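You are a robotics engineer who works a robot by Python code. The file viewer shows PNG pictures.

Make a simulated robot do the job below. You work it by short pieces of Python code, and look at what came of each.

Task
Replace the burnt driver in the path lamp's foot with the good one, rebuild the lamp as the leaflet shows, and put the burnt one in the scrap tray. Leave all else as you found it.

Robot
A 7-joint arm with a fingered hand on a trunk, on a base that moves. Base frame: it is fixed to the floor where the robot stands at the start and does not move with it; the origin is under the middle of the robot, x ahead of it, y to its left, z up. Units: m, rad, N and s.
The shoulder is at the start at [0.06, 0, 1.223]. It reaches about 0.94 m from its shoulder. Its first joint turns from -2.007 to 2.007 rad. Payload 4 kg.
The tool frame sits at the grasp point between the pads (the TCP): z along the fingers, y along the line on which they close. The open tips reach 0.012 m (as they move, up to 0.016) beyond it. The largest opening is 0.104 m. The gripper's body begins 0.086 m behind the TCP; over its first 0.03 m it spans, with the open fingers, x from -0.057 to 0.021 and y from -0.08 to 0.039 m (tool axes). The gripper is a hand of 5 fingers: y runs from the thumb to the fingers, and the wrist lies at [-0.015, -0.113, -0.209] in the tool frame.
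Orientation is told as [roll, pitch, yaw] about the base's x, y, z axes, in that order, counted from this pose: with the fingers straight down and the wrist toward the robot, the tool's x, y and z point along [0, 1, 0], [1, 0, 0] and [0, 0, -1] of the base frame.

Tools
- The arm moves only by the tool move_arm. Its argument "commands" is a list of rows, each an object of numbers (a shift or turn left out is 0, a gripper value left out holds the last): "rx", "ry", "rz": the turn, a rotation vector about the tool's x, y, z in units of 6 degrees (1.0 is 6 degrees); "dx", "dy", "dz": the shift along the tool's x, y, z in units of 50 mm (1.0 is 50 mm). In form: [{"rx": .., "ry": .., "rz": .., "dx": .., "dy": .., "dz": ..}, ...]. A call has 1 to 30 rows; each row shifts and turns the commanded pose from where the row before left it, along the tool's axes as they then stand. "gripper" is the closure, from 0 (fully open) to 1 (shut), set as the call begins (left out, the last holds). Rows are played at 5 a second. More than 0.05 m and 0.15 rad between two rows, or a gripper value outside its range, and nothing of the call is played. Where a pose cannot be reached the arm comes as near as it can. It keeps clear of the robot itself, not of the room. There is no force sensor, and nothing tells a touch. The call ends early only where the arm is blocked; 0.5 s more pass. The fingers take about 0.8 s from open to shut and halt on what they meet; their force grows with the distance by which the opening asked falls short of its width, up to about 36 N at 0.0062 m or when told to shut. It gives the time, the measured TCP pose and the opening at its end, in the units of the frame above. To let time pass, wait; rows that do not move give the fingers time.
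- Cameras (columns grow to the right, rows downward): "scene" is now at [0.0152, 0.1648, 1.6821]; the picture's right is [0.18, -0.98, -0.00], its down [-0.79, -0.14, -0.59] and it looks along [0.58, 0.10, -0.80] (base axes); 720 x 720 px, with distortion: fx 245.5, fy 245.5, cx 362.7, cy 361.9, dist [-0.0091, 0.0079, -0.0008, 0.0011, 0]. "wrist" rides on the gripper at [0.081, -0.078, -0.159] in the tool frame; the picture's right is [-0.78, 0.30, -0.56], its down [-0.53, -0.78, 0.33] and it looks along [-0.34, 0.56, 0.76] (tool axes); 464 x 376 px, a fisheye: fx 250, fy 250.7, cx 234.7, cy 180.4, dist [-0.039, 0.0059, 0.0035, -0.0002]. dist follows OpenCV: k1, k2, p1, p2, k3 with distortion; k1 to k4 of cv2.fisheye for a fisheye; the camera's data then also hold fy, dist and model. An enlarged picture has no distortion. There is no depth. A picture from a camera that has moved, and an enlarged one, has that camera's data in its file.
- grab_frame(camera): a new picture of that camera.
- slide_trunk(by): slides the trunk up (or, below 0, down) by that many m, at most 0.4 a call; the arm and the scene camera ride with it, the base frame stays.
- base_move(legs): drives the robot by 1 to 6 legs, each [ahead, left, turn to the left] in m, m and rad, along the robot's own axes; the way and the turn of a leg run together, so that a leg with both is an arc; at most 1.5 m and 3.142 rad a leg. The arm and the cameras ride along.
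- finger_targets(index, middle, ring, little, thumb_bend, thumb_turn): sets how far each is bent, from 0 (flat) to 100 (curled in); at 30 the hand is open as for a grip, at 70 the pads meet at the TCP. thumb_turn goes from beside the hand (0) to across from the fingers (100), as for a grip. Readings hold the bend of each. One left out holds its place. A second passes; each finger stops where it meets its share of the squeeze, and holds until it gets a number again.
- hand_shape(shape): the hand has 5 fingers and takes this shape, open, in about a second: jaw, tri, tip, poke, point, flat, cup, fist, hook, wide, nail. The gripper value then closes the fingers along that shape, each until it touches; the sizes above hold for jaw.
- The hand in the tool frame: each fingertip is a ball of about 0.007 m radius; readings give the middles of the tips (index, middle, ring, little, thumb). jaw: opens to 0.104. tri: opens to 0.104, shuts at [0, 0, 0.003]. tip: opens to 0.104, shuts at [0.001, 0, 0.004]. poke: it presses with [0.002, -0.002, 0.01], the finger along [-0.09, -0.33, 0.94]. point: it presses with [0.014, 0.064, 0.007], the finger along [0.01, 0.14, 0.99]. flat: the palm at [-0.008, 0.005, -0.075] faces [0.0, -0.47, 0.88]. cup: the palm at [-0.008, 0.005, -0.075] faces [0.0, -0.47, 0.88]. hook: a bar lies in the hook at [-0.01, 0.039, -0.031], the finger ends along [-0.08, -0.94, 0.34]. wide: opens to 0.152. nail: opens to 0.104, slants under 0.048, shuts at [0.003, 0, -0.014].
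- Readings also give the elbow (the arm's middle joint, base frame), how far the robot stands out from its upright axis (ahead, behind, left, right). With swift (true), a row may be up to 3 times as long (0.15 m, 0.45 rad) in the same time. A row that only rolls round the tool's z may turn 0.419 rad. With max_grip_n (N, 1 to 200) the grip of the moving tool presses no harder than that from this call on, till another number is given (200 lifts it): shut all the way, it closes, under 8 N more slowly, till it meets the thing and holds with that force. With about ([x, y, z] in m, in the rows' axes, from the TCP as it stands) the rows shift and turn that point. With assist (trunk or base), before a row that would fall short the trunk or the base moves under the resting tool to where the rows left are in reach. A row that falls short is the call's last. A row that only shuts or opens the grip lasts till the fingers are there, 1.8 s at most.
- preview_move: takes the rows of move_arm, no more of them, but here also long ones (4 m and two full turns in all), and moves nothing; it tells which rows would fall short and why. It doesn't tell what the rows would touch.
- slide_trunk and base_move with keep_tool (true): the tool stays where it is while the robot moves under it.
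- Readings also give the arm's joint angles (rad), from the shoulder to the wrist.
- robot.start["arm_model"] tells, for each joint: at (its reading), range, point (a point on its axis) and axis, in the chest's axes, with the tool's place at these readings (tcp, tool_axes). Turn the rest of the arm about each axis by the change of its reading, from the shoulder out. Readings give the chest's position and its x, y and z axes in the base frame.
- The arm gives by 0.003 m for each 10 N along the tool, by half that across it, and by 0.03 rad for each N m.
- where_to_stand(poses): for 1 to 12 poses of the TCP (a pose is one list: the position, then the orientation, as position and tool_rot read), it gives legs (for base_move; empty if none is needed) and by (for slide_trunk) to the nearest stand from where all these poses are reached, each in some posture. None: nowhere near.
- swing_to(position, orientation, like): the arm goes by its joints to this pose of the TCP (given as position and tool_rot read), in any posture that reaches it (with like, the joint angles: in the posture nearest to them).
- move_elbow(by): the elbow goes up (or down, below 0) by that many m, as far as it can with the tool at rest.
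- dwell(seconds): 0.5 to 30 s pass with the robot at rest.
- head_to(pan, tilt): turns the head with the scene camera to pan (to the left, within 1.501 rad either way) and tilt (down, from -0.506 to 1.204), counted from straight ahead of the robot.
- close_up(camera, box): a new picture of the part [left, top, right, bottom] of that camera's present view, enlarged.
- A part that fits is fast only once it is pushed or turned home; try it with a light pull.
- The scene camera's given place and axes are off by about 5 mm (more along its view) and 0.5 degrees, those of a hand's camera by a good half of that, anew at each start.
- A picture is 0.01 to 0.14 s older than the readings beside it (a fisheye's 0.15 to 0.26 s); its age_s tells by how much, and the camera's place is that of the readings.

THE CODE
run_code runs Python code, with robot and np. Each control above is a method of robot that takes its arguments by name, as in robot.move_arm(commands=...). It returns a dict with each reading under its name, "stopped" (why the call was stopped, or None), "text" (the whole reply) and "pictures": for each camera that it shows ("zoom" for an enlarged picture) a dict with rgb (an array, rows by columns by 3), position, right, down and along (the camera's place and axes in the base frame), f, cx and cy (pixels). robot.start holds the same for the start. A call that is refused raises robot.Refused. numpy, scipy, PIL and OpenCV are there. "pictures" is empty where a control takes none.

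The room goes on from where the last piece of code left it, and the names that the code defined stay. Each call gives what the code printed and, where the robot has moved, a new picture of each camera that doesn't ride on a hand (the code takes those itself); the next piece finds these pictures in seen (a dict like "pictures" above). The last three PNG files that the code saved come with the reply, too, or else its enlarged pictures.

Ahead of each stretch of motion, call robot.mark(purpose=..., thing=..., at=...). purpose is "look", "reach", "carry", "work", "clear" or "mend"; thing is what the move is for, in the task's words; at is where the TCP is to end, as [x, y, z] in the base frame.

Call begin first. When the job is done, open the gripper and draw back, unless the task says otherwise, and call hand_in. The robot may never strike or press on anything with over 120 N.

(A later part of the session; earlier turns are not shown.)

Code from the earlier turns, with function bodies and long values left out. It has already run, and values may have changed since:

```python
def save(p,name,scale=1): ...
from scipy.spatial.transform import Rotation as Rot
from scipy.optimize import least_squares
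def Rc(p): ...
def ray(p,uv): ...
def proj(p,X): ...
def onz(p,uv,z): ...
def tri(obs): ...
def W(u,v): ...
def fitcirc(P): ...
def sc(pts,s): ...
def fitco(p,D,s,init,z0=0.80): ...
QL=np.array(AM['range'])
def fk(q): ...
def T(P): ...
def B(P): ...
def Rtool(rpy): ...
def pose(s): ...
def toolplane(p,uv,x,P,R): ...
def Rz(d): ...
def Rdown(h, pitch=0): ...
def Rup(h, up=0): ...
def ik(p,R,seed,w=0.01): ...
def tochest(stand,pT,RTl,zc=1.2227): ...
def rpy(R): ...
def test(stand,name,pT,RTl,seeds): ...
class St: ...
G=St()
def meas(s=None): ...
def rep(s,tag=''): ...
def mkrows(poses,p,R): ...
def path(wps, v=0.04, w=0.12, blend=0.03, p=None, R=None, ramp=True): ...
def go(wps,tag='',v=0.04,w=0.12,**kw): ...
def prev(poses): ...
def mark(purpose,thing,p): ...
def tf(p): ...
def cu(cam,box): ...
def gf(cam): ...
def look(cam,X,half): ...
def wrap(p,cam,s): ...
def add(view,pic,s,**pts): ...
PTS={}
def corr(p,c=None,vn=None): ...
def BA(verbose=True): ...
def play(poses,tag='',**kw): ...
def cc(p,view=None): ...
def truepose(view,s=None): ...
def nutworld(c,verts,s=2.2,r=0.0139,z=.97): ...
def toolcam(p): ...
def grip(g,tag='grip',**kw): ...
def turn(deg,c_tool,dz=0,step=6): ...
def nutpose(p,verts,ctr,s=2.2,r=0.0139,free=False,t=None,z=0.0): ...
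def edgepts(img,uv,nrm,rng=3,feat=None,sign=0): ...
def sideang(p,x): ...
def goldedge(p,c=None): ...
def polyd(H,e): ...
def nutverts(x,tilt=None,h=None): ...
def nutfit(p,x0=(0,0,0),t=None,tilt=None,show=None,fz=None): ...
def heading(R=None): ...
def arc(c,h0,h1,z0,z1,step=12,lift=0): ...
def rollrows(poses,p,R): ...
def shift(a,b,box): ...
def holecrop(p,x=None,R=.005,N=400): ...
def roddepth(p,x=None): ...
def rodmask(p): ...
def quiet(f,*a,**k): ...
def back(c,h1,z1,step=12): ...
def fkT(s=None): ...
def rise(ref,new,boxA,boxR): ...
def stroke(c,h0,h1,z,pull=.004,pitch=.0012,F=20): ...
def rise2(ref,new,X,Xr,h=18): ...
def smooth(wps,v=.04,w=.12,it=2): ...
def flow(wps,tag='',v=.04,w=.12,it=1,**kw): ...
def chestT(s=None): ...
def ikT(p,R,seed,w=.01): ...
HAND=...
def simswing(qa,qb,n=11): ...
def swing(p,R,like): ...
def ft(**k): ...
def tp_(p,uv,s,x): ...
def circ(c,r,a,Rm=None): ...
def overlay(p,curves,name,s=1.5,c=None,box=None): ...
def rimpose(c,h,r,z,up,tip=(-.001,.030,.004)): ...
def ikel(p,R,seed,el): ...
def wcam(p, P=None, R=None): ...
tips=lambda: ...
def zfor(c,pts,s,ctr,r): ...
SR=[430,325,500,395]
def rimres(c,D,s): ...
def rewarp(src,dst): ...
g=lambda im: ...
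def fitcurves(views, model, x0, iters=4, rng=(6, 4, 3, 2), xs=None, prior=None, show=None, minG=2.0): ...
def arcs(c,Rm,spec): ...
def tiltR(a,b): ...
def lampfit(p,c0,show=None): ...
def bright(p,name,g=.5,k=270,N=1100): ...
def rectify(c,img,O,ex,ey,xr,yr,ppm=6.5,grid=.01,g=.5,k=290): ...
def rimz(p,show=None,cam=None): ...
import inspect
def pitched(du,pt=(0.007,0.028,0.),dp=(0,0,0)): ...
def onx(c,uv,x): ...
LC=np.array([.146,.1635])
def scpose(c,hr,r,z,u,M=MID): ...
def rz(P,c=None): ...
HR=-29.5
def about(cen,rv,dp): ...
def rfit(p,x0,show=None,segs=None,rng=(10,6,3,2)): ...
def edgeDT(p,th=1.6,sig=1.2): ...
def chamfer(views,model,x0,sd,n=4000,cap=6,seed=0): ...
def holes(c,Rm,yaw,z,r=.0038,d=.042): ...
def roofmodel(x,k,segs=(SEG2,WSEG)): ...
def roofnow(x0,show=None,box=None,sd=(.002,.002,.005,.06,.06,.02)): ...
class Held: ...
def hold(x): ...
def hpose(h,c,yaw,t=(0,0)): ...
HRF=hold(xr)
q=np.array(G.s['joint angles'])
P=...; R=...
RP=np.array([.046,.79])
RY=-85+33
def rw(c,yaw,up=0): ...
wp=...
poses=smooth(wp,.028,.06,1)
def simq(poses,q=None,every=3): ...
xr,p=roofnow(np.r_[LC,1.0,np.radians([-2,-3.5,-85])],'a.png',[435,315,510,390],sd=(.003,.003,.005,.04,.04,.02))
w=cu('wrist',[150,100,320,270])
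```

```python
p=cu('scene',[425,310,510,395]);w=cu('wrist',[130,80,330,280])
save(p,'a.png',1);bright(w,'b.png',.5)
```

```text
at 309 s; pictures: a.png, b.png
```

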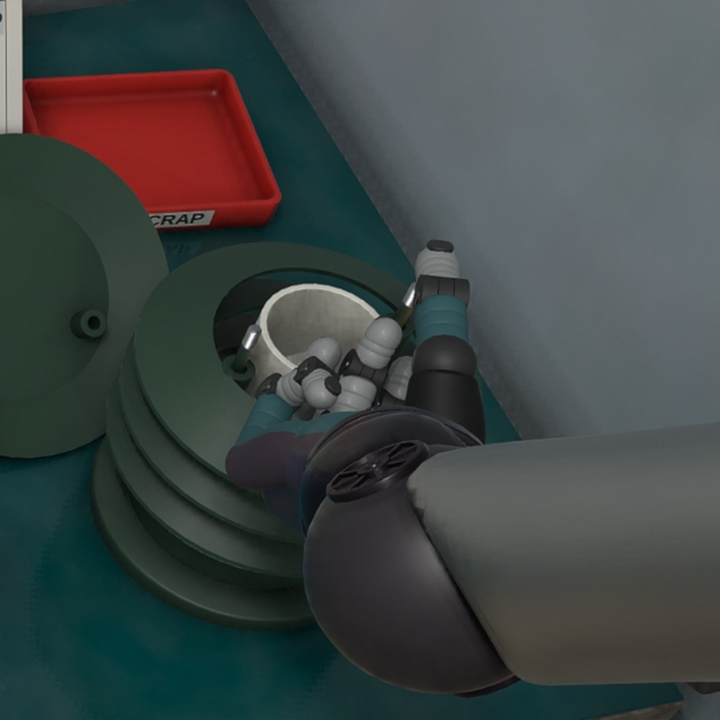

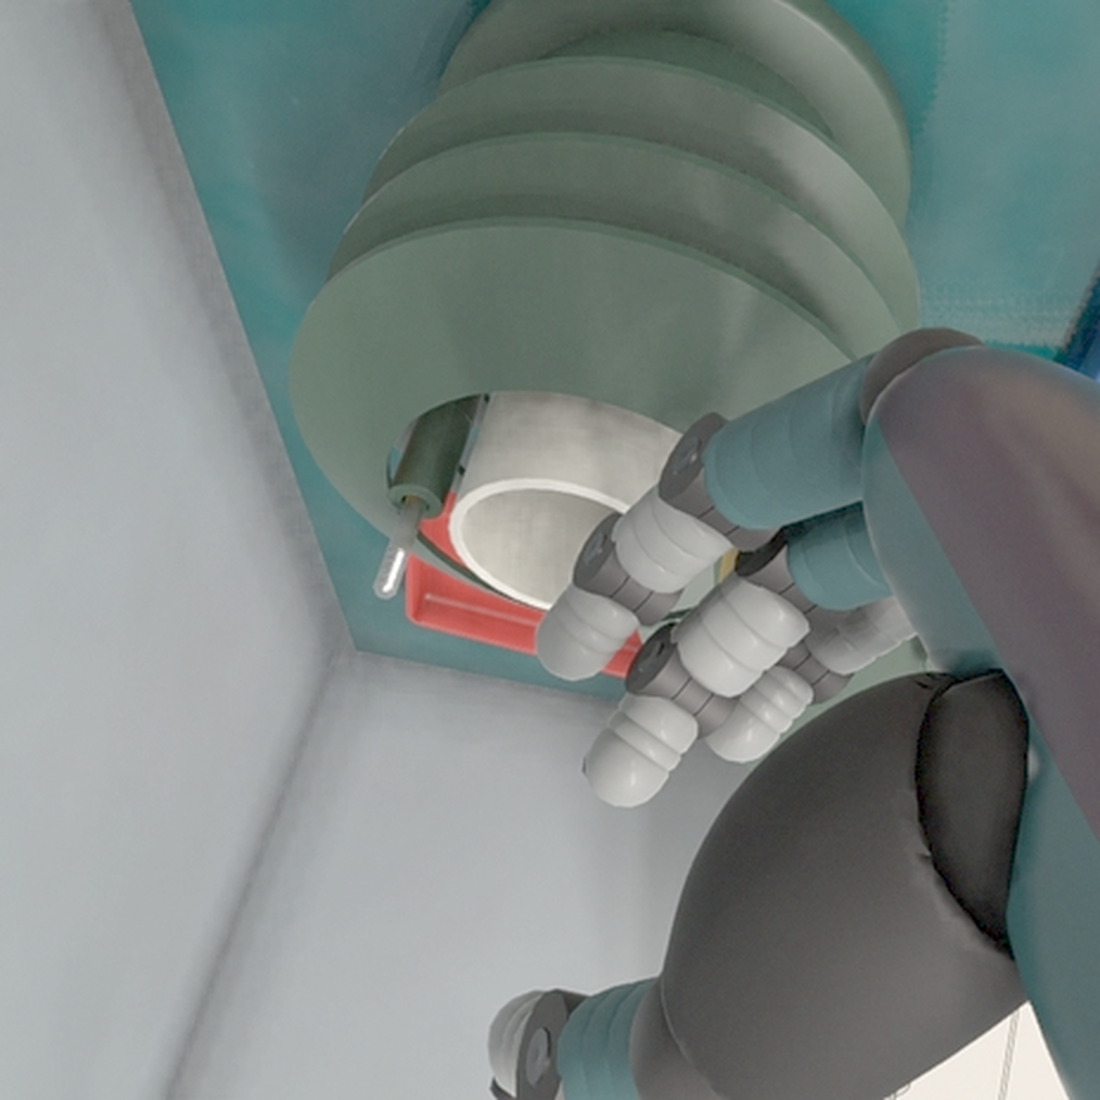

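```python
p=cu('scene',[370,290,490,410]);bright(p,'a.png',.8)
p2=cu('scene',[385,325,455,395]);bright(p2,'b.png',.7)
w=gf('wrist');save(w,'c.png',2)
```

```text
at 309 s; pictures: a.png, b.png, c.png
```

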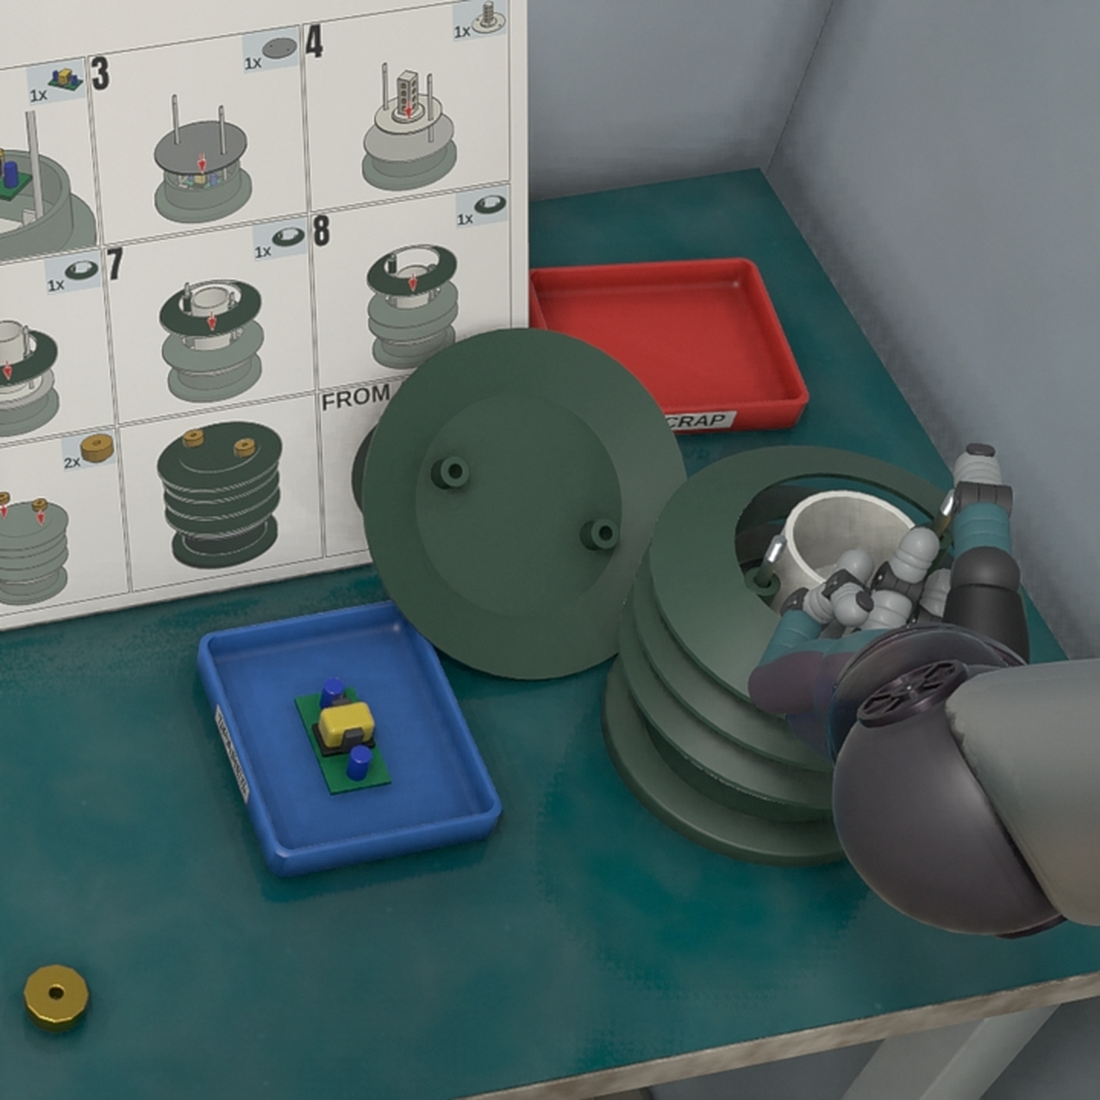

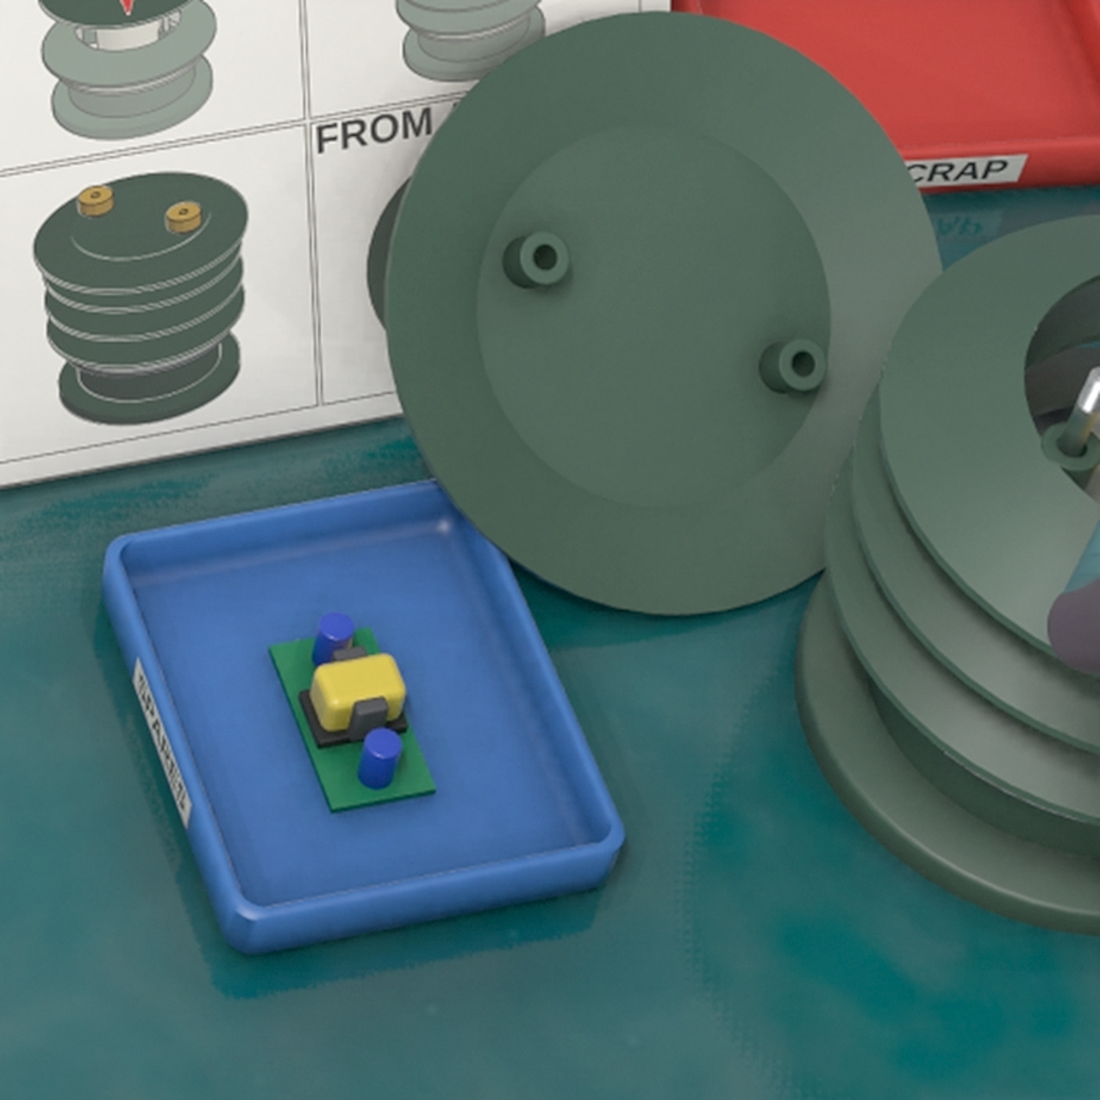

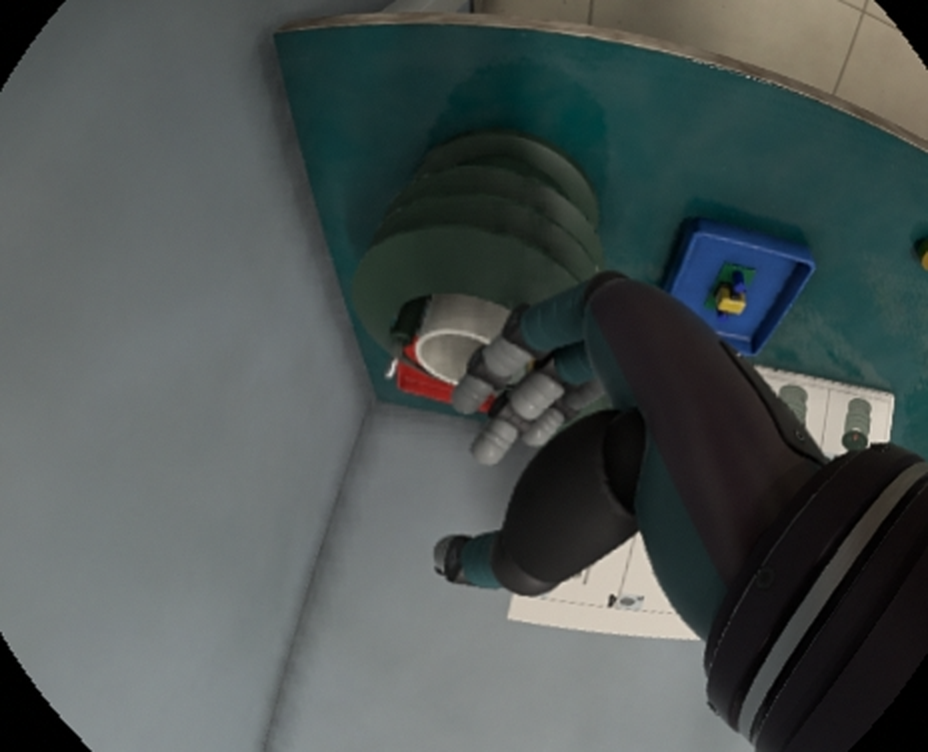

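```python
cs=corr(p2);k2=720/1100
U=lambda uv:(np.array(uv,float)+.5)*k2-.5
rimpx=[(670,12),(530,50),(420,165),(385,305),(420,455),(530,573),(680,615),(800,582),(925,215),(860,95),(770,30)]
inpx=[(655,125),(520,185),(477,315),(530,450),(655,508),(790,440),(830,320),(780,185)]
slv=[(545,257),(802,363)]
def Rr_(x): return Rot.from_rotvec(x[3:6]).as_matrix()
def dist_circle(c,uv,cen,Rm,r,z):
    d=ray(c,U(uv));o=c['position'];n=Rm[:,2];t=((cen+z*n-o)@n)/(d@n);Q=o+t[:,None]*d
    return np.linalg.norm(Q-cen-z*n,axis=1)-r
def res(x):
    Rm=Rr_(x);S=np.array([[-.042,0,-.0025],[.042,0,-.0025]])@Rm.T+x[:3]
    return np.r_[dist_circle(cs,rimpx,x[:3],Rm,.085,0)*1e3,dist_circle(cs,inpx,x[:3],Rm,x[6],.012)*1e3,(proj(cs,S)-U(slv)).ravel()*.4]
for tl in(20,40,60):
    n=np.array([np.sin(np.radians(tl)),0,-np.cos(np.radians(tl))]);a=np.array([0,-1,0.]);R_=np.c_[a,np.cross(n,a),n]
    o=least_squares(res,np.r_[.25,.25,.86,Rot.from_matrix(R_).as_rotvec(),.056],x_scale=[.001]*3+[.01]*3+[.001])
    Rm=Rr_(o.x);print(np.round(o.x[:3],4),'n',np.round(Rm[:,2],3),'tilt',np.degrees(np.arccos(-Rm[2,2])).round(1),'r',o.x[6].round(4),'rms',np.sqrt((o.fun**2).mean()).round(2))
    rim=circ(np.zeros(3),.085,np.radians(np.arange(0,360,5.)))@Rm.T+o.x[:3];print('  low',rim[rim[:,2].argmin()],'high',rim[rim[:,2].argmax()],'min dist to lamp axis',np.hypot(*(rim[:,:2]-LC).T).min(),rim[np.hypot(*(rim[:,:2]-LC).T).argmin()])
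print('pcb',[np.round(onz(cs,U(u),.811),4) for u in[(270,647),(332,808),(434,790)]])
cs1=corr(p);print('leaflet',np.round(onz(cs1,U((0,630)),.803),3),np.round(onz(cs1,U((370,562)),.803),3))
pl=cu('scene',SR)
y=fitcurves([(pl,corr(pl),None)],lambda x,k:arcs(np.r_[x[:2],0],np.eye(3),[(.080,.918,75,135,0),(.080,.891,65,125,0),(.080,.864,65,120,0),(.080,.921,-30,60,0)]),LC,rng=(8,4,2,2),show=['a.png']);print(y)
print([k for k in PTS][:60] if isinstance(PTS,dict) else PTS)
```

```text
[0.2636 0.2452 0.8582] n [ 0.608  0.071 -0.79 ] tilt 37.8 r 0.0544 rms 0.65
  low [0.1968 0.2381 0.8062] high [0.3304 0.2523 0.9103] min dist to lamp axis 0.07249867545014337 [0.2104 0.1968 0.8129]
[0.2636 0.2452 0.8582] n [ 0.608  0.071 -0.79 ] tilt 37.8 r 0.0544 rms 0.65
  low [0.1968 0.2381 0.8062] high [0.3304 0.2523 0.9103] min dist to lamp axis 0.07249868481479116 [0.2104 0.1968 0.8129]
[0.2636 0.2452 0.8582] n [ 0.608  0.071 -0.79 ] tilt 37.8 r 0.0544 rms 0.65
  low [0.1968 0.2381 0.8062] high [0.3304 0.2523 0.9103] min dist to lamp axis 0.07249867827069921 [0.2104 0.1968 0.8129]
pcb [array([0.2082, 0.375 , 0.811 ]), array([0.1534, 0.375 , 0.811 ]), array([0.153 , 0.3461, 0.811 ])]
leaflet [0.284 0.502 0.803] [0.286 0.309 0.803]
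fit n 124 med 0.42
[0.1447 0.1636]
['back', 'corner', 'leafR', 'lfA', 'lfB', 'nutA', 'nutB', 'pcb1', 'pcb2', 'pcb4', 'pcb3']
at 309 s; pictures: a.png
```

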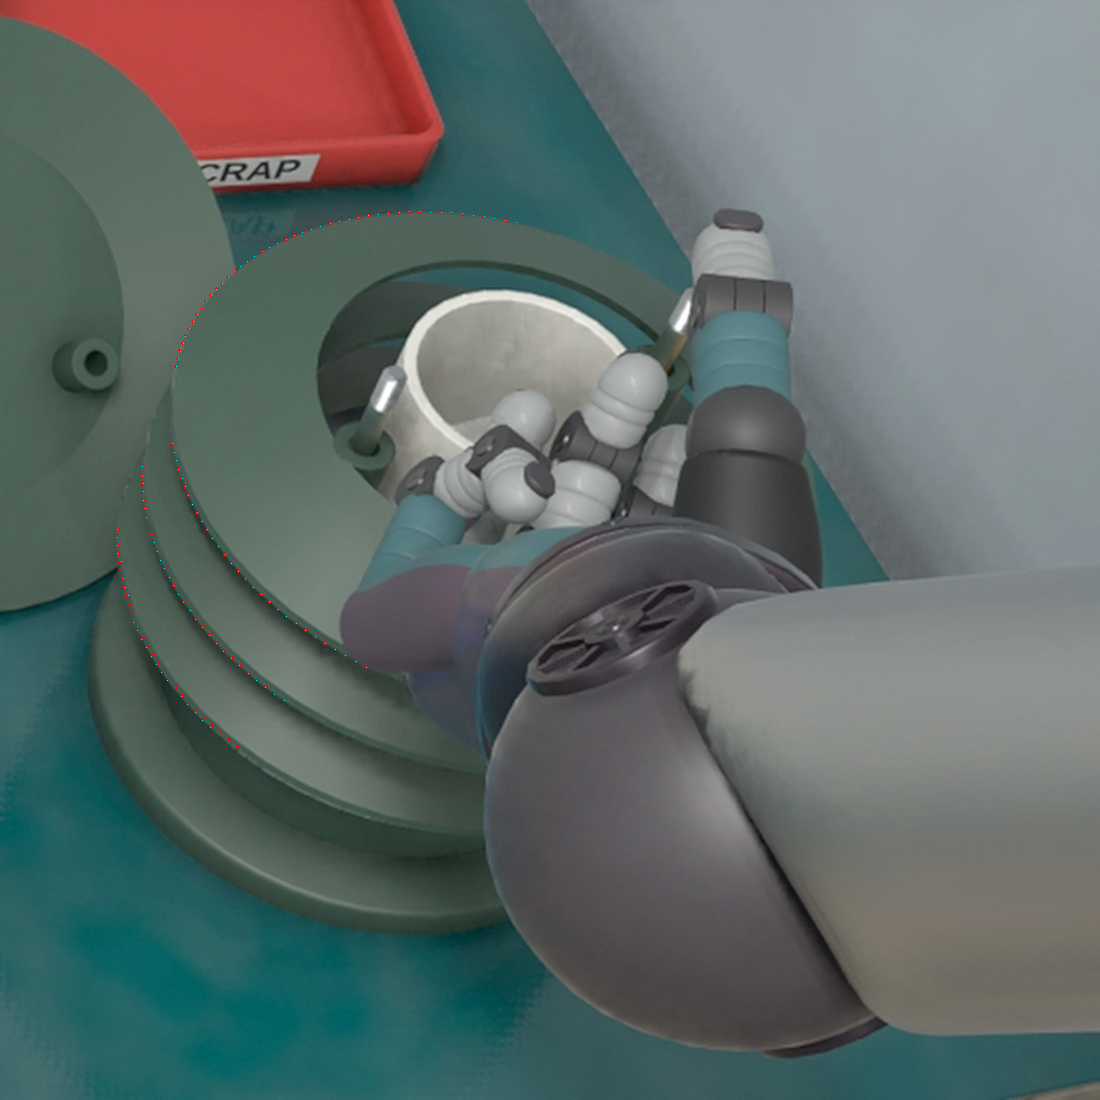

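```python
ROOFX=o.x.copy()
ps=cu('scene',[440,332,485,377]);bright(ps,'a.png',.7)
pw=cu('wrist',[180,140,270,230]);bright(pw,'b.png',.5)
print(PTS['leafR'],PTS['lfA'],PTS['lfB'])
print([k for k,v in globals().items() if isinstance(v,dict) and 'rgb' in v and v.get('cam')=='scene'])
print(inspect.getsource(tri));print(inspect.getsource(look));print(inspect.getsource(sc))
```

```text
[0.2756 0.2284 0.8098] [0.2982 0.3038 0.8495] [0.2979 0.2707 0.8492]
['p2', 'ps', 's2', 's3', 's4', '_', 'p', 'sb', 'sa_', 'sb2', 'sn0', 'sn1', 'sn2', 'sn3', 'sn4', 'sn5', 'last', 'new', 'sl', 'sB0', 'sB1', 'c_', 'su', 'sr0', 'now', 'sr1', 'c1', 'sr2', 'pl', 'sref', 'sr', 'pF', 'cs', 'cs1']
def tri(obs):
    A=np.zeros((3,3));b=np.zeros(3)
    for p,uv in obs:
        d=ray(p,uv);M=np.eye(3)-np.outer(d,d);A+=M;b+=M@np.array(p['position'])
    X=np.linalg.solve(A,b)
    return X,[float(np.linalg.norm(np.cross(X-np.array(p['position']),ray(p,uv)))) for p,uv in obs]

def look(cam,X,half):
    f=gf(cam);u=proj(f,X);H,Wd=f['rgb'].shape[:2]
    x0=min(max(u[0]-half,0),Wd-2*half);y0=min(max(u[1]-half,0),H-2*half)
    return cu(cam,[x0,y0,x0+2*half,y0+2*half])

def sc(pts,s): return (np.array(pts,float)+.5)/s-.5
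at 309 s; pictures: a.png, b.png
```

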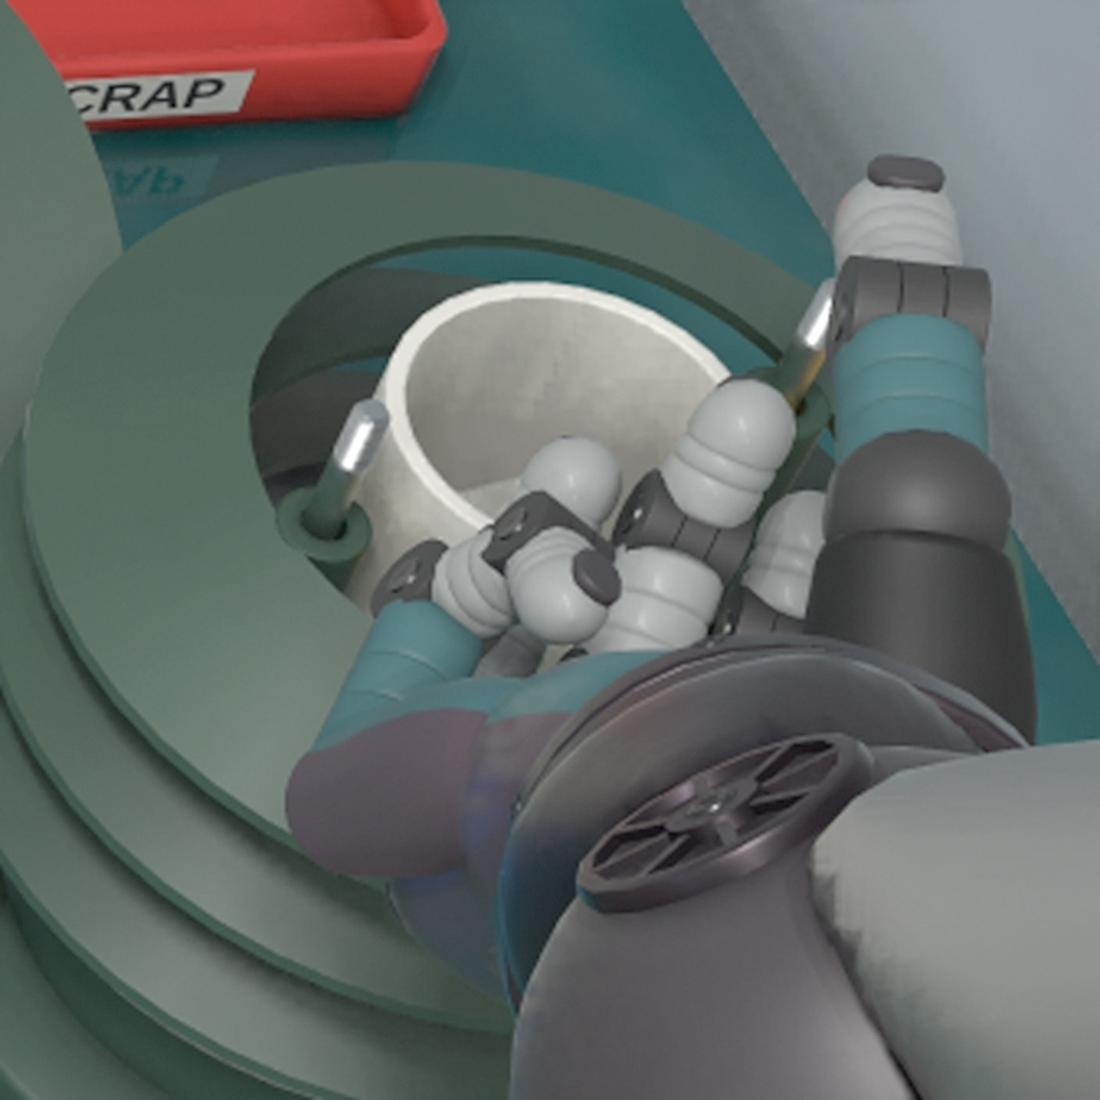

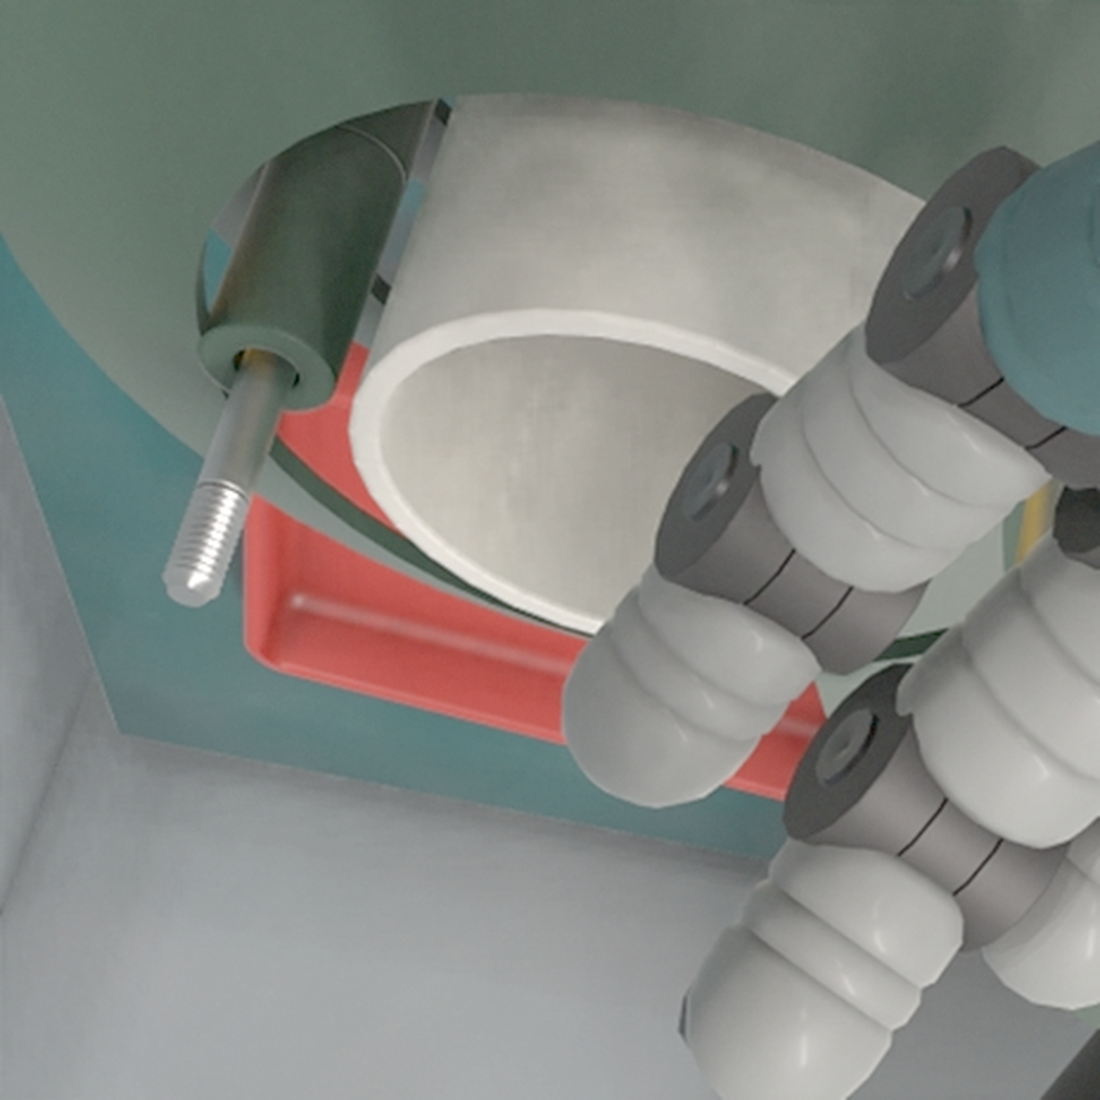

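```python
cS=corr(ps);cW=wcam(pw);kS=720/1100;kW=464/1100
US=lambda uv:(np.array(uv,float)+.5)*kS-.5
UW=lambda uv:(np.array(uv,float)+.5)*kW-.5
print('rod B tip',tri([(cS,US((830,288))),(cW,UW((190,588)))]))
print('sleeve B',tri([(cS,US((785,407))),(cW,UW((266,368)))]))
def dcirc(c,uv,cen,r,z):
    Q=np.array([onz(c,u,z) for u in uv]);return np.hypot(*(Q[:,:2]-cen).T)-r
sets={'tube out':([(385,400),(410,325),(470,290),(545,282),(630,300),(700,345),(405,470),(450,515)],[(350,430),(372,365),(450,320),(560,310),(680,330),(770,368),(385,515),(480,590),(580,632)]),
'tube in':([(406,395),(430,335),(480,305),(545,296),(630,315),(700,365),(430,465),(480,505)],[(380,440),(400,385),(460,345),(560,335),(680,355),(410,510),(490,575),(590,618)]),
'louvre in':([(250,420),(262,350),(320,280),(400,243),(490,235),(600,255),(700,300),(770,350),(262,475),(345,595)],[(197,290),(225,205),(300,137),(420,100),(560,95),(720,120),(900,190),(280,455),(400,560)])}
for nm,(a,b) in sets.items():
    o2=least_squares(lambda x:np.r_[dcirc(cS,US(a),x[:2],x[2],x[3]),dcirc(cW,UW(b),x[:2],x[2],x[3])]*1e3,np.r_[LC,.04,.94],x_scale=.001)
    print(nm,np.round(o2.x,4),np.round(np.sqrt((o2.fun**2).mean()),2))
for z in(.964,.966,.968):print(z,onz(cS,US((370,408)),z),onz(cS,US((830,288)),z))
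for z in(.936,.938,.940):print(z,onz(cS,US((323,522)),z))
```

```text
rod B tip (array([0.1526, 0.1212, 0.9604]), [0.00048394417047042986, 0.00048394417047033613])
sleeve B (array([0.148 , 0.1222, 0.9358]), [0.0009392403290469724, 0.0009392403290469396])
tube out [0.1478 0.1624 0.0295 0.9432] 0.83
tube in [0.1492 0.1614 0.0256 0.9424] 0.9
louvre in [0.1492 0.1612 0.0478 0.9317] 0.93
0.964 [0.143  0.2051 0.964 ] [0.1503 0.1233 0.964 ]
0.966 [0.1416 0.2064 0.966 ] [0.1489 0.1248 0.966 ]
0.968 [0.1402 0.2077 0.968 ] [0.1474 0.1263 0.968 ]
0.936 [0.1424 0.2044 0.936 ]
0.938 [0.141  0.2057 0.938 ]
0.94 [0.1397 0.2069 0.94  ]
at 309 s; pictures: none, as the robot has not moved
```

```python
for k in['sn1','sn3','sB0']:
    try: print(k,globals()[k]['s']['shape'],globals()[k]['s']['bend'],globals()[k]['s']['fingertips'],globals()[k]['s']['opening'])
    except Exception as e: print(k,e)
def lpose(c,h,zrim,tilt=29,deep=.004,dr=0):
    # grip across the annulus; zrim: lower edge of the rim
    R=Rdown(h,tilt);u=np.r_[np.cos(np.radians(h)),np.sin(np.radians(h)),0]
    mid=np.r_[c[0],c[1],zrim+.0015+.0088]-(.064+dr)*u
    return mid-R@np.array([-.0025,0,.003-deep]),R
def fams(P,R,n=30,seed=0):
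    rs=np.random.RandomState(seed);out=[]
    for i in range(n):
        q,e=ikT(P,R,rs.uniform(QL[:,0],QL[:,1])*.7,w=.002)
        if e<2e-3: out.append(q)
    return out
q=np.array(G.s['joint angles']);print(q)
for nm,c,h,z in[('top',LC,-20,.917),('up',LC,-20,.99),('low',LC,-20,.859),('p3',(.32,.785),15,.8115),('p2',(.12,.79),15,.8115),('p1',(.078,.528),0,.8115)]:
    P,R=lpose(c,h,z);wr=P+R@[-.015,-.113,-.209];print(nm,np.round(P,3),np.round(wr,3))
    mid=(wr+np.array([-.385,.507,1.223]))/2
    for el in([0,0,.3],[0,-.1,.3],[0,.1,.3]):
      for sd in([0.08,0.56,-0.21,1.62,0.6,0.38,-0.65],[0.08,0.56,-0.21,1.62,0,-.5,0]):
        qq,e,E=ikel(P,R,np.array(sd),mid+el);print('   ',np.round(qq,2),round(e,4),np.round(E,2))
```

```text
sn1 tri [64.0, 65.0, 100.0, 100.0, 60.0, 100.0] [[0.0089, 0.0151, 0.0039], [-0.0101, 0.0142, 0.0043], [-0.0253, -0.0045, -0.0659], [-0.0369, -0.0069, -0.0712], [-0.0001, -0.0187, 0.0024]] 0.0183
sn3 tri [63.0, 62.0, 100.0, 100.0, 62.0, 100.0] [[0.0075, 0.0158, 0.0043], [-0.0079, 0.0173, 0.0051], [-0.0252, -0.0036, -0.0656], [-0.0364, -0.0055, -0.0695], [-0.0015, -0.0174, 0.0028]] 0.019
sB0 tri [63.0, 64.0, 97.0, 98.0, 61.0, 100.0] [[0.0091, 0.0167, 0.0037], [-0.0093, 0.0154, 0.0033], [-0.0248, -0.0074, -0.0577], [-0.037, -0.0079, -0.0658], [0.0003, -0.0195, 0.0035]] 0.0221
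[ 0.763  0.895  0.665  2.053  0.356 -0.641  2.492]
top [0.087 0.188 0.926] [-0.106  0.242  1.054]
    [ 0.37  1.06 -0.    1.85 -0.46 -0.94  0.12] 0.0 [-0.16  0.3   1.4 ]
    [ 0.37  1.06 -0.    1.85 -0.46 -0.94  0.12] 0.0 [-0.16  0.3   1.4 ]
    [ 0.59  1.08  0.24  1.85 -0.47 -0.86 -0.1 ] 0.0 [-0.21  0.25  1.39]
    [ 0.59  1.08  0.24  1.85 -0.47 -0.86 -0.1 ] 0.0 [-0.21  0.25  1.39]
    [ 0.11  1.09 -0.3   1.85 -0.43 -1.04  0.36] 0.0001 [-0.11  0.36  1.38]
    [ 0.11  1.09 -0.3   1.85 -0.43 -1.04  0.36] 0.0001 [-0.11  0.36  1.38]
up [0.087 0.188 0.999] [-0.106  0.242  1.127]
    [ 0.37  0.85 -0.    1.94 -0.51 -0.83  0.19] 0.0 [-0.2   0.33  1.46]
    [ 0.37  0.85 -0.    1.94 -0.51 -0.83  0.19] 0.0 [-0.2   0.33  1.46]
    [ 0.62  0.87  0.29  1.94 -0.48 -0.74 -0.05] 0.0 [-0.24  0.28  1.45]
    [ 0.62  0.87  0.29  1.94 -0.48 -0.74 -0.05] 0.0 [-0.24  0.28  1.45]
    [ 0.09  0.88 -0.33  1.94 -0.52 -0.94  0.43] 0.0001 [-0.15  0.38  1.45]
    [ 0.09  0.88 -0.33  1.94 -0.52 -0.94  0.43] 0.0001 [-0.15  0.38  1.45]
low [0.087 0.188 0.868] [-0.106  0.242  0.996]
    [ 0.37  1.22 -0.    1.76 -0.44 -1.01  0.08] 0.0001 [-0.15  0.28  1.34]
    [ 0.37  1.22 -0.    1.76 -0.44 -1.01  0.08] 0.0001 [-0.15  0.28  1.34]
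    [ 0.57  1.24  0.22  1.76 -0.48 -0.92 -0.13] 0.0 [-0.19  0.24  1.34]
    [ 0.57  1.24  0.22  1.76 -0.48 -0.92 -0.13] 0.0 [-0.19  0.24  1.34]
    [ 0.12  1.26 -0.29  1.76 -0.37 -1.1   0.33] 0.0001 [-0.09  0.35  1.33]
    [ 0.12  1.26 -0.29  1.76 -0.37 -1.1   0.33] 0.0001 [-0.09  0.35  1.33]
p3 [0.258 0.771 0.821] [0.069 0.705 0.949]
    [-0.79  1.45 -0.    1.26  0.21 -0.72 -0.1 ] 0.0001 [-0.07  0.65  1.27]
    [-0.79  1.45 -0.    1.26  0.21 -0.72 -0.1 ] 0.0001 [-0.07  0.65  1.27]
    [-0.59  1.48  0.31  1.26  0.14 -0.76 -0.4 ] 0.0001 [-0.04  0.58  1.25]
    [-0.59  1.48  0.31  1.26  0.14 -0.76 -0.4 ] 0.0001 [-0.04  0.58  1.25]
    [-0.98  1.47 -0.28  1.26  0.25 -0.68  0.18] 0.0001 [-0.1   0.7   1.26]
    [-0.98  1.47 -0.28  1.26  0.25 -0.68  0.18] 0.0001 [-0.1   0.7   1.26]
p2 [0.058 0.776 0.821] [-0.131  0.71   0.949]
    [-1.06  1.35 -0.    1.83  0.4  -1.19  0.02] 0.0001 [-0.12  0.72  1.3 ]
    [-1.06  1.35 -0.    1.83  0.4  -1.19  0.02] 0.0001 [-0.12  0.72  1.3 ]
    [-0.75  1.4   0.3   1.83  0.26 -1.3  -0.29] 0.0001 [-0.06  0.63  1.28]
    [-0.75  1.4   0.3   1.83  0.26 -1.3  -0.29] 0.0001 [-0.06  0.63  1.28]
    [-1.28  1.38 -0.22  1.83  0.49 -1.1   0.24] 0.0001 [-0.17  0.78  1.29]
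    [-1.28  1.38 -0.22  1.83  0.49 -1.1   0.24] 0.0001 [-0.17  0.78  1.29]
p1 [0.014 0.53  0.821] [-0.186  0.516  0.949]
    [-0.43  1.44 -0.    2.13  0.04 -1.58  0.02] 0.0001 [-0.04  0.52  1.27]
    [-0.43  1.44 -0.    2.13  0.04 -1.58  0.02] 0.0001 [-0.04  0.52  1.27]
    [ 0.02  1.51  0.3   2.13 -0.21 -1.55 -0.43] 0.0001 [-0.06  0.37  1.24]
    [ 0.02  1.51  0.3   2.13 -0.21 -1.55 -0.43] 0.0001 [-0.06  0.37  1.24]
    [-0.87  1.51 -0.29  2.13  0.28 -1.51  0.45] 0.0001 [-0.08  0.67  1.24]
    [-0.87  1.51 -0.29  2.13  0.28 -1.51  0.45] 0.0001 [-0.08  0.67  1.24]
at 309 s; pictures: none, as the robot has not moved
```

```python
def lpose(c,h,zrim,tilt=29,deep=.003,dr=0):
    R=Rdown(h,tilt);u=np.r_[np.cos(np.radians(h)),np.sin(np.radians(h)),0]
    mid=np.r_[c[0],c[1],zrim+.0015+.0088]-(.064+dr)*u
    return mid-R@np.array([0,-.0015,.0035-deep]),R
LH=-20
Pp,Rp=lpose(LC,LH,1.01)
qb,e,E=ikel(Pp,Rp,np.array([.37,.85,0,1.94,-.5,-.83,.19]),np.array([-.22,.31,1.46]));print(Pp,np.round(qb,2),e)
simswing(q,qb,11);print(HAND)
```

```text
[0.0869 0.185  1.0215] [ 0.49  0.79  0.14  1.95 -0.53 -0.75  0.13] 5.842747981316785e-06
0.0 tcp [0.075 0.187 1.031] minY 0.177 minZ 0.98 maxX 0.085 wrist [-0.04  0.28  1.11] elb [-0.27  0.26  1.44]
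0.1 tcp [0.086 0.187 1.039] minY 0.17 minZ 0.984 maxX 0.099 wrist [-0.04  0.28  1.11] elb [-0.27  0.26  1.44]
0.2 tcp [0.095 0.19  1.044] minY 0.162 minZ 0.98 maxX 0.11 wrist [-0.04  0.27  1.1 ] elb [-0.26  0.27  1.45]
0.3 tcp [0.102 0.194 1.046] minY 0.148 minZ 0.982 maxX 0.117 wrist [-0.04  0.26  1.1 ] elb [-0.26  0.27  1.45]
0.4 tcp [0.106 0.2   1.046] minY 0.138 minZ 0.99 maxX 0.119 wrist [-0.04  0.25  1.11] elb [-0.25  0.28  1.45]
0.5 tcp [0.108 0.204 1.043] minY 0.136 minZ 1.005 maxX 0.12 wrist [-0.04  0.25  1.11] elb [-0.25  0.28  1.46]
0.6 tcp [0.107 0.206 1.038] minY 0.142 minZ 1.024 maxX 0.123 wrist [-0.04  0.24  1.11] elb [-0.24  0.29  1.46]
0.7 tcp [0.103 0.205 1.032] minY 0.129 minZ 1.019 maxX 0.125 wrist [-0.04  0.24  1.11] elb [-0.24  0.3   1.46]
0.8 tcp [0.098 0.202 1.027] minY 0.122 minZ 1.006 maxX 0.125 wrist [-0.04  0.23  1.11] elb [-0.23  0.3   1.46]
0.9 tcp [0.093 0.195 1.023] minY 0.122 minZ 0.997 maxX 0.124 wrist [-0.05  0.22  1.12] elb [-0.23  0.31  1.47]
1.0 tcp [0.087 0.185 1.021] minY 0.13 minZ 0.993 maxX 0.121 wrist [-0.05  0.22  1.12] elb [-0.23  0.32  1.47]
[[ 0.     0.036  0.011]
 [ 0.    -0.038  0.011]
 [ 0.024  0.05  -0.076]
 [-0.058  0.045 -0.076]
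 [-0.058 -0.05  -0.12 ]
 [ 0.1   -0.095 -0.175]
 [ 0.1   -0.06  -0.15 ]
 [-0.06  -0.11  -0.2  ]
 [ 0.    -0.07  -0.02 ]]
at 309 s; pictures: none, as the robot has not moved
```

```python
def jrows(qa,qb,n,bump=(0,0,0),end=None):
    out=[];P0,R0_=G.p,G.R
    f=lambda q:(lambda t,R,J:(G.cR@t+chestT(),G.cR@R))(*fk(q))
    (ta,Ra),(tb,Rb)=f(qa),f(qb);P1,R1=end if end is not None else (tb,Rb)
    ea=Rot.from_matrix(R0_@Ra.T).as_rotvec();eb=Rot.from_matrix(R1@Rb.T).as_rotvec()
    w=np.ones(n);w[0]=w[-1]=.5
    for a in np.cumsum(w)/w.sum():
        t,R=f(qa+(qb-qa)*a)
        out.append((t+(1-a)*(P0-ta)+a*(P1-tb)+np.sin(np.pi*a)**.7*np.array(bump) if a<1-1e-9 else np.array(P1),Rot.from_rotvec((1-a)*ea+a*eb).as_matrix()@R))
    return out
Pp,Rp=lpose(LC,LH,.985)
qb,e,E=ikel(Pp,Rp,qb,np.array([-.22,.31,1.45]))
poses=jrows(q,qb,20,(-.02,.005,.04),(Pp,Rp))
print([round(Rot.from_matrix(a[1].T@b[1]).magnitude(),3) for a,b in zip(poses[:-1],poses[1:])][:6],[round((HAND@R.T+P)[:,2].min(),3) for P,R in poses])
mark('reach','top louvre',lpose(LC,LH,.917)[0])
play(poses,'roll',gripper=.58,max_grip_n=25)
print(G.s['shape'],G.s['bend'],G.s['fingertips'])
w=cu('wrist',[120,90,320,290]);bright(w,'b.png',.6)
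p=cu('scene',SR);save(p,'a.png',1)
```

```text
[0.176, 0.177, 0.177, 0.177, 0.177, 0.177] [np.float64(0.988), np.float64(0.997), np.float64(0.999), np.float64(1.001), np.float64(1.004), np.float64(1.008), np.float64(1.012), np.float64(1.018), np.float64(1.025), np.float64(1.032), np.float64(1.04), np.float64(1.048), np.float64(1.045), np.float64(1.033), np.float64(1.021), np.float64(1.01), np.float64(0.998), np.float64(0.987), np.float64(0.976), np.float64(0.968)]
Traceback (most recent call last):
  File "code114", line 16, in <module>
    play(poses,'roll',gripper=.58,max_grip_n=25)
    ~~~~^^^^^^^^^^^^^^^^^^^^^^^^^^^^^^^^^^^^^^^^
  File "code18", line 6, in play
    s=robot.move_arm(commands=rows,**kw);G.p,G.R=ch[-1];rep(s,tag);kw.pop('gripper',None)
Refused: row 2 steps farther than a row can; nothing moved
at 309 s; pictures: scene
```

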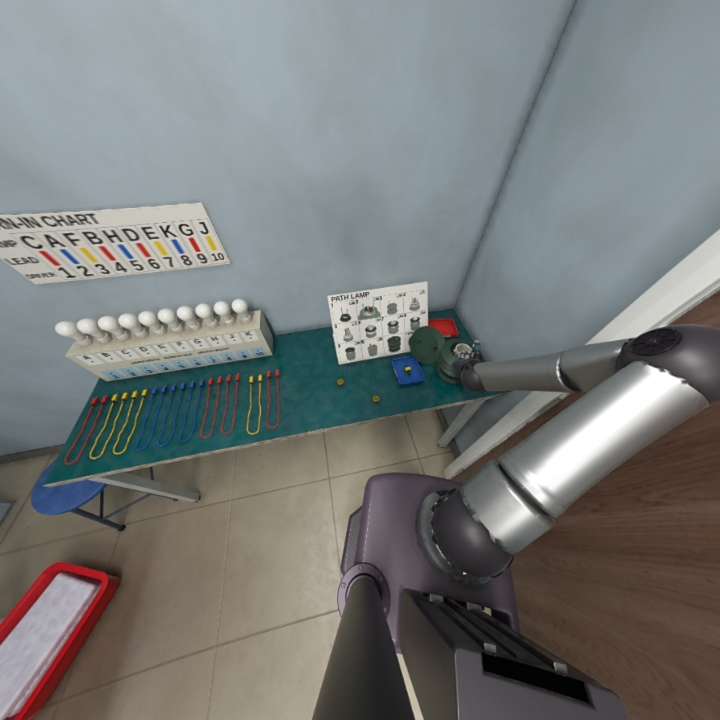

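```python
poses=jrows(q,qb,25,(-.02,.005,.04),(Pp,Rp))
play(poses,'roll',gripper=.58,max_grip_n=25)
print(G.s['shape'],G.s['bend'],G.s['fingertips'])
w=cu('wrist',[120,90,320,290]);bright(w,'b.png',.6)
p=cu('scene',SR);save(p,'a.png',1)
```

```text
roll t 314.8 stop None pos [0.086  0.1852 0.9977] err mm [-0.9  0.2  1.2] rot [ 0.09  0.1  -0.15] open 0.0445 q [ 0.15  0.87 -0.27  1.94 -0.52 -0.92  0.38] elb [-0.16  0.37  1.45]
tri [53.0, 53.0, 95.0, 96.0, 53.0, 100.0] [[0.0092, 0.0291, 0.0039], [-0.0087, 0.0293, 0.0045], [-0.0246, -0.0073, -0.0552], [-0.0359, -0.0078, -0.0625], [0.0, -0.0299, 0.0031]]
at 315 s; pictures: scene, b.png, a.png
```

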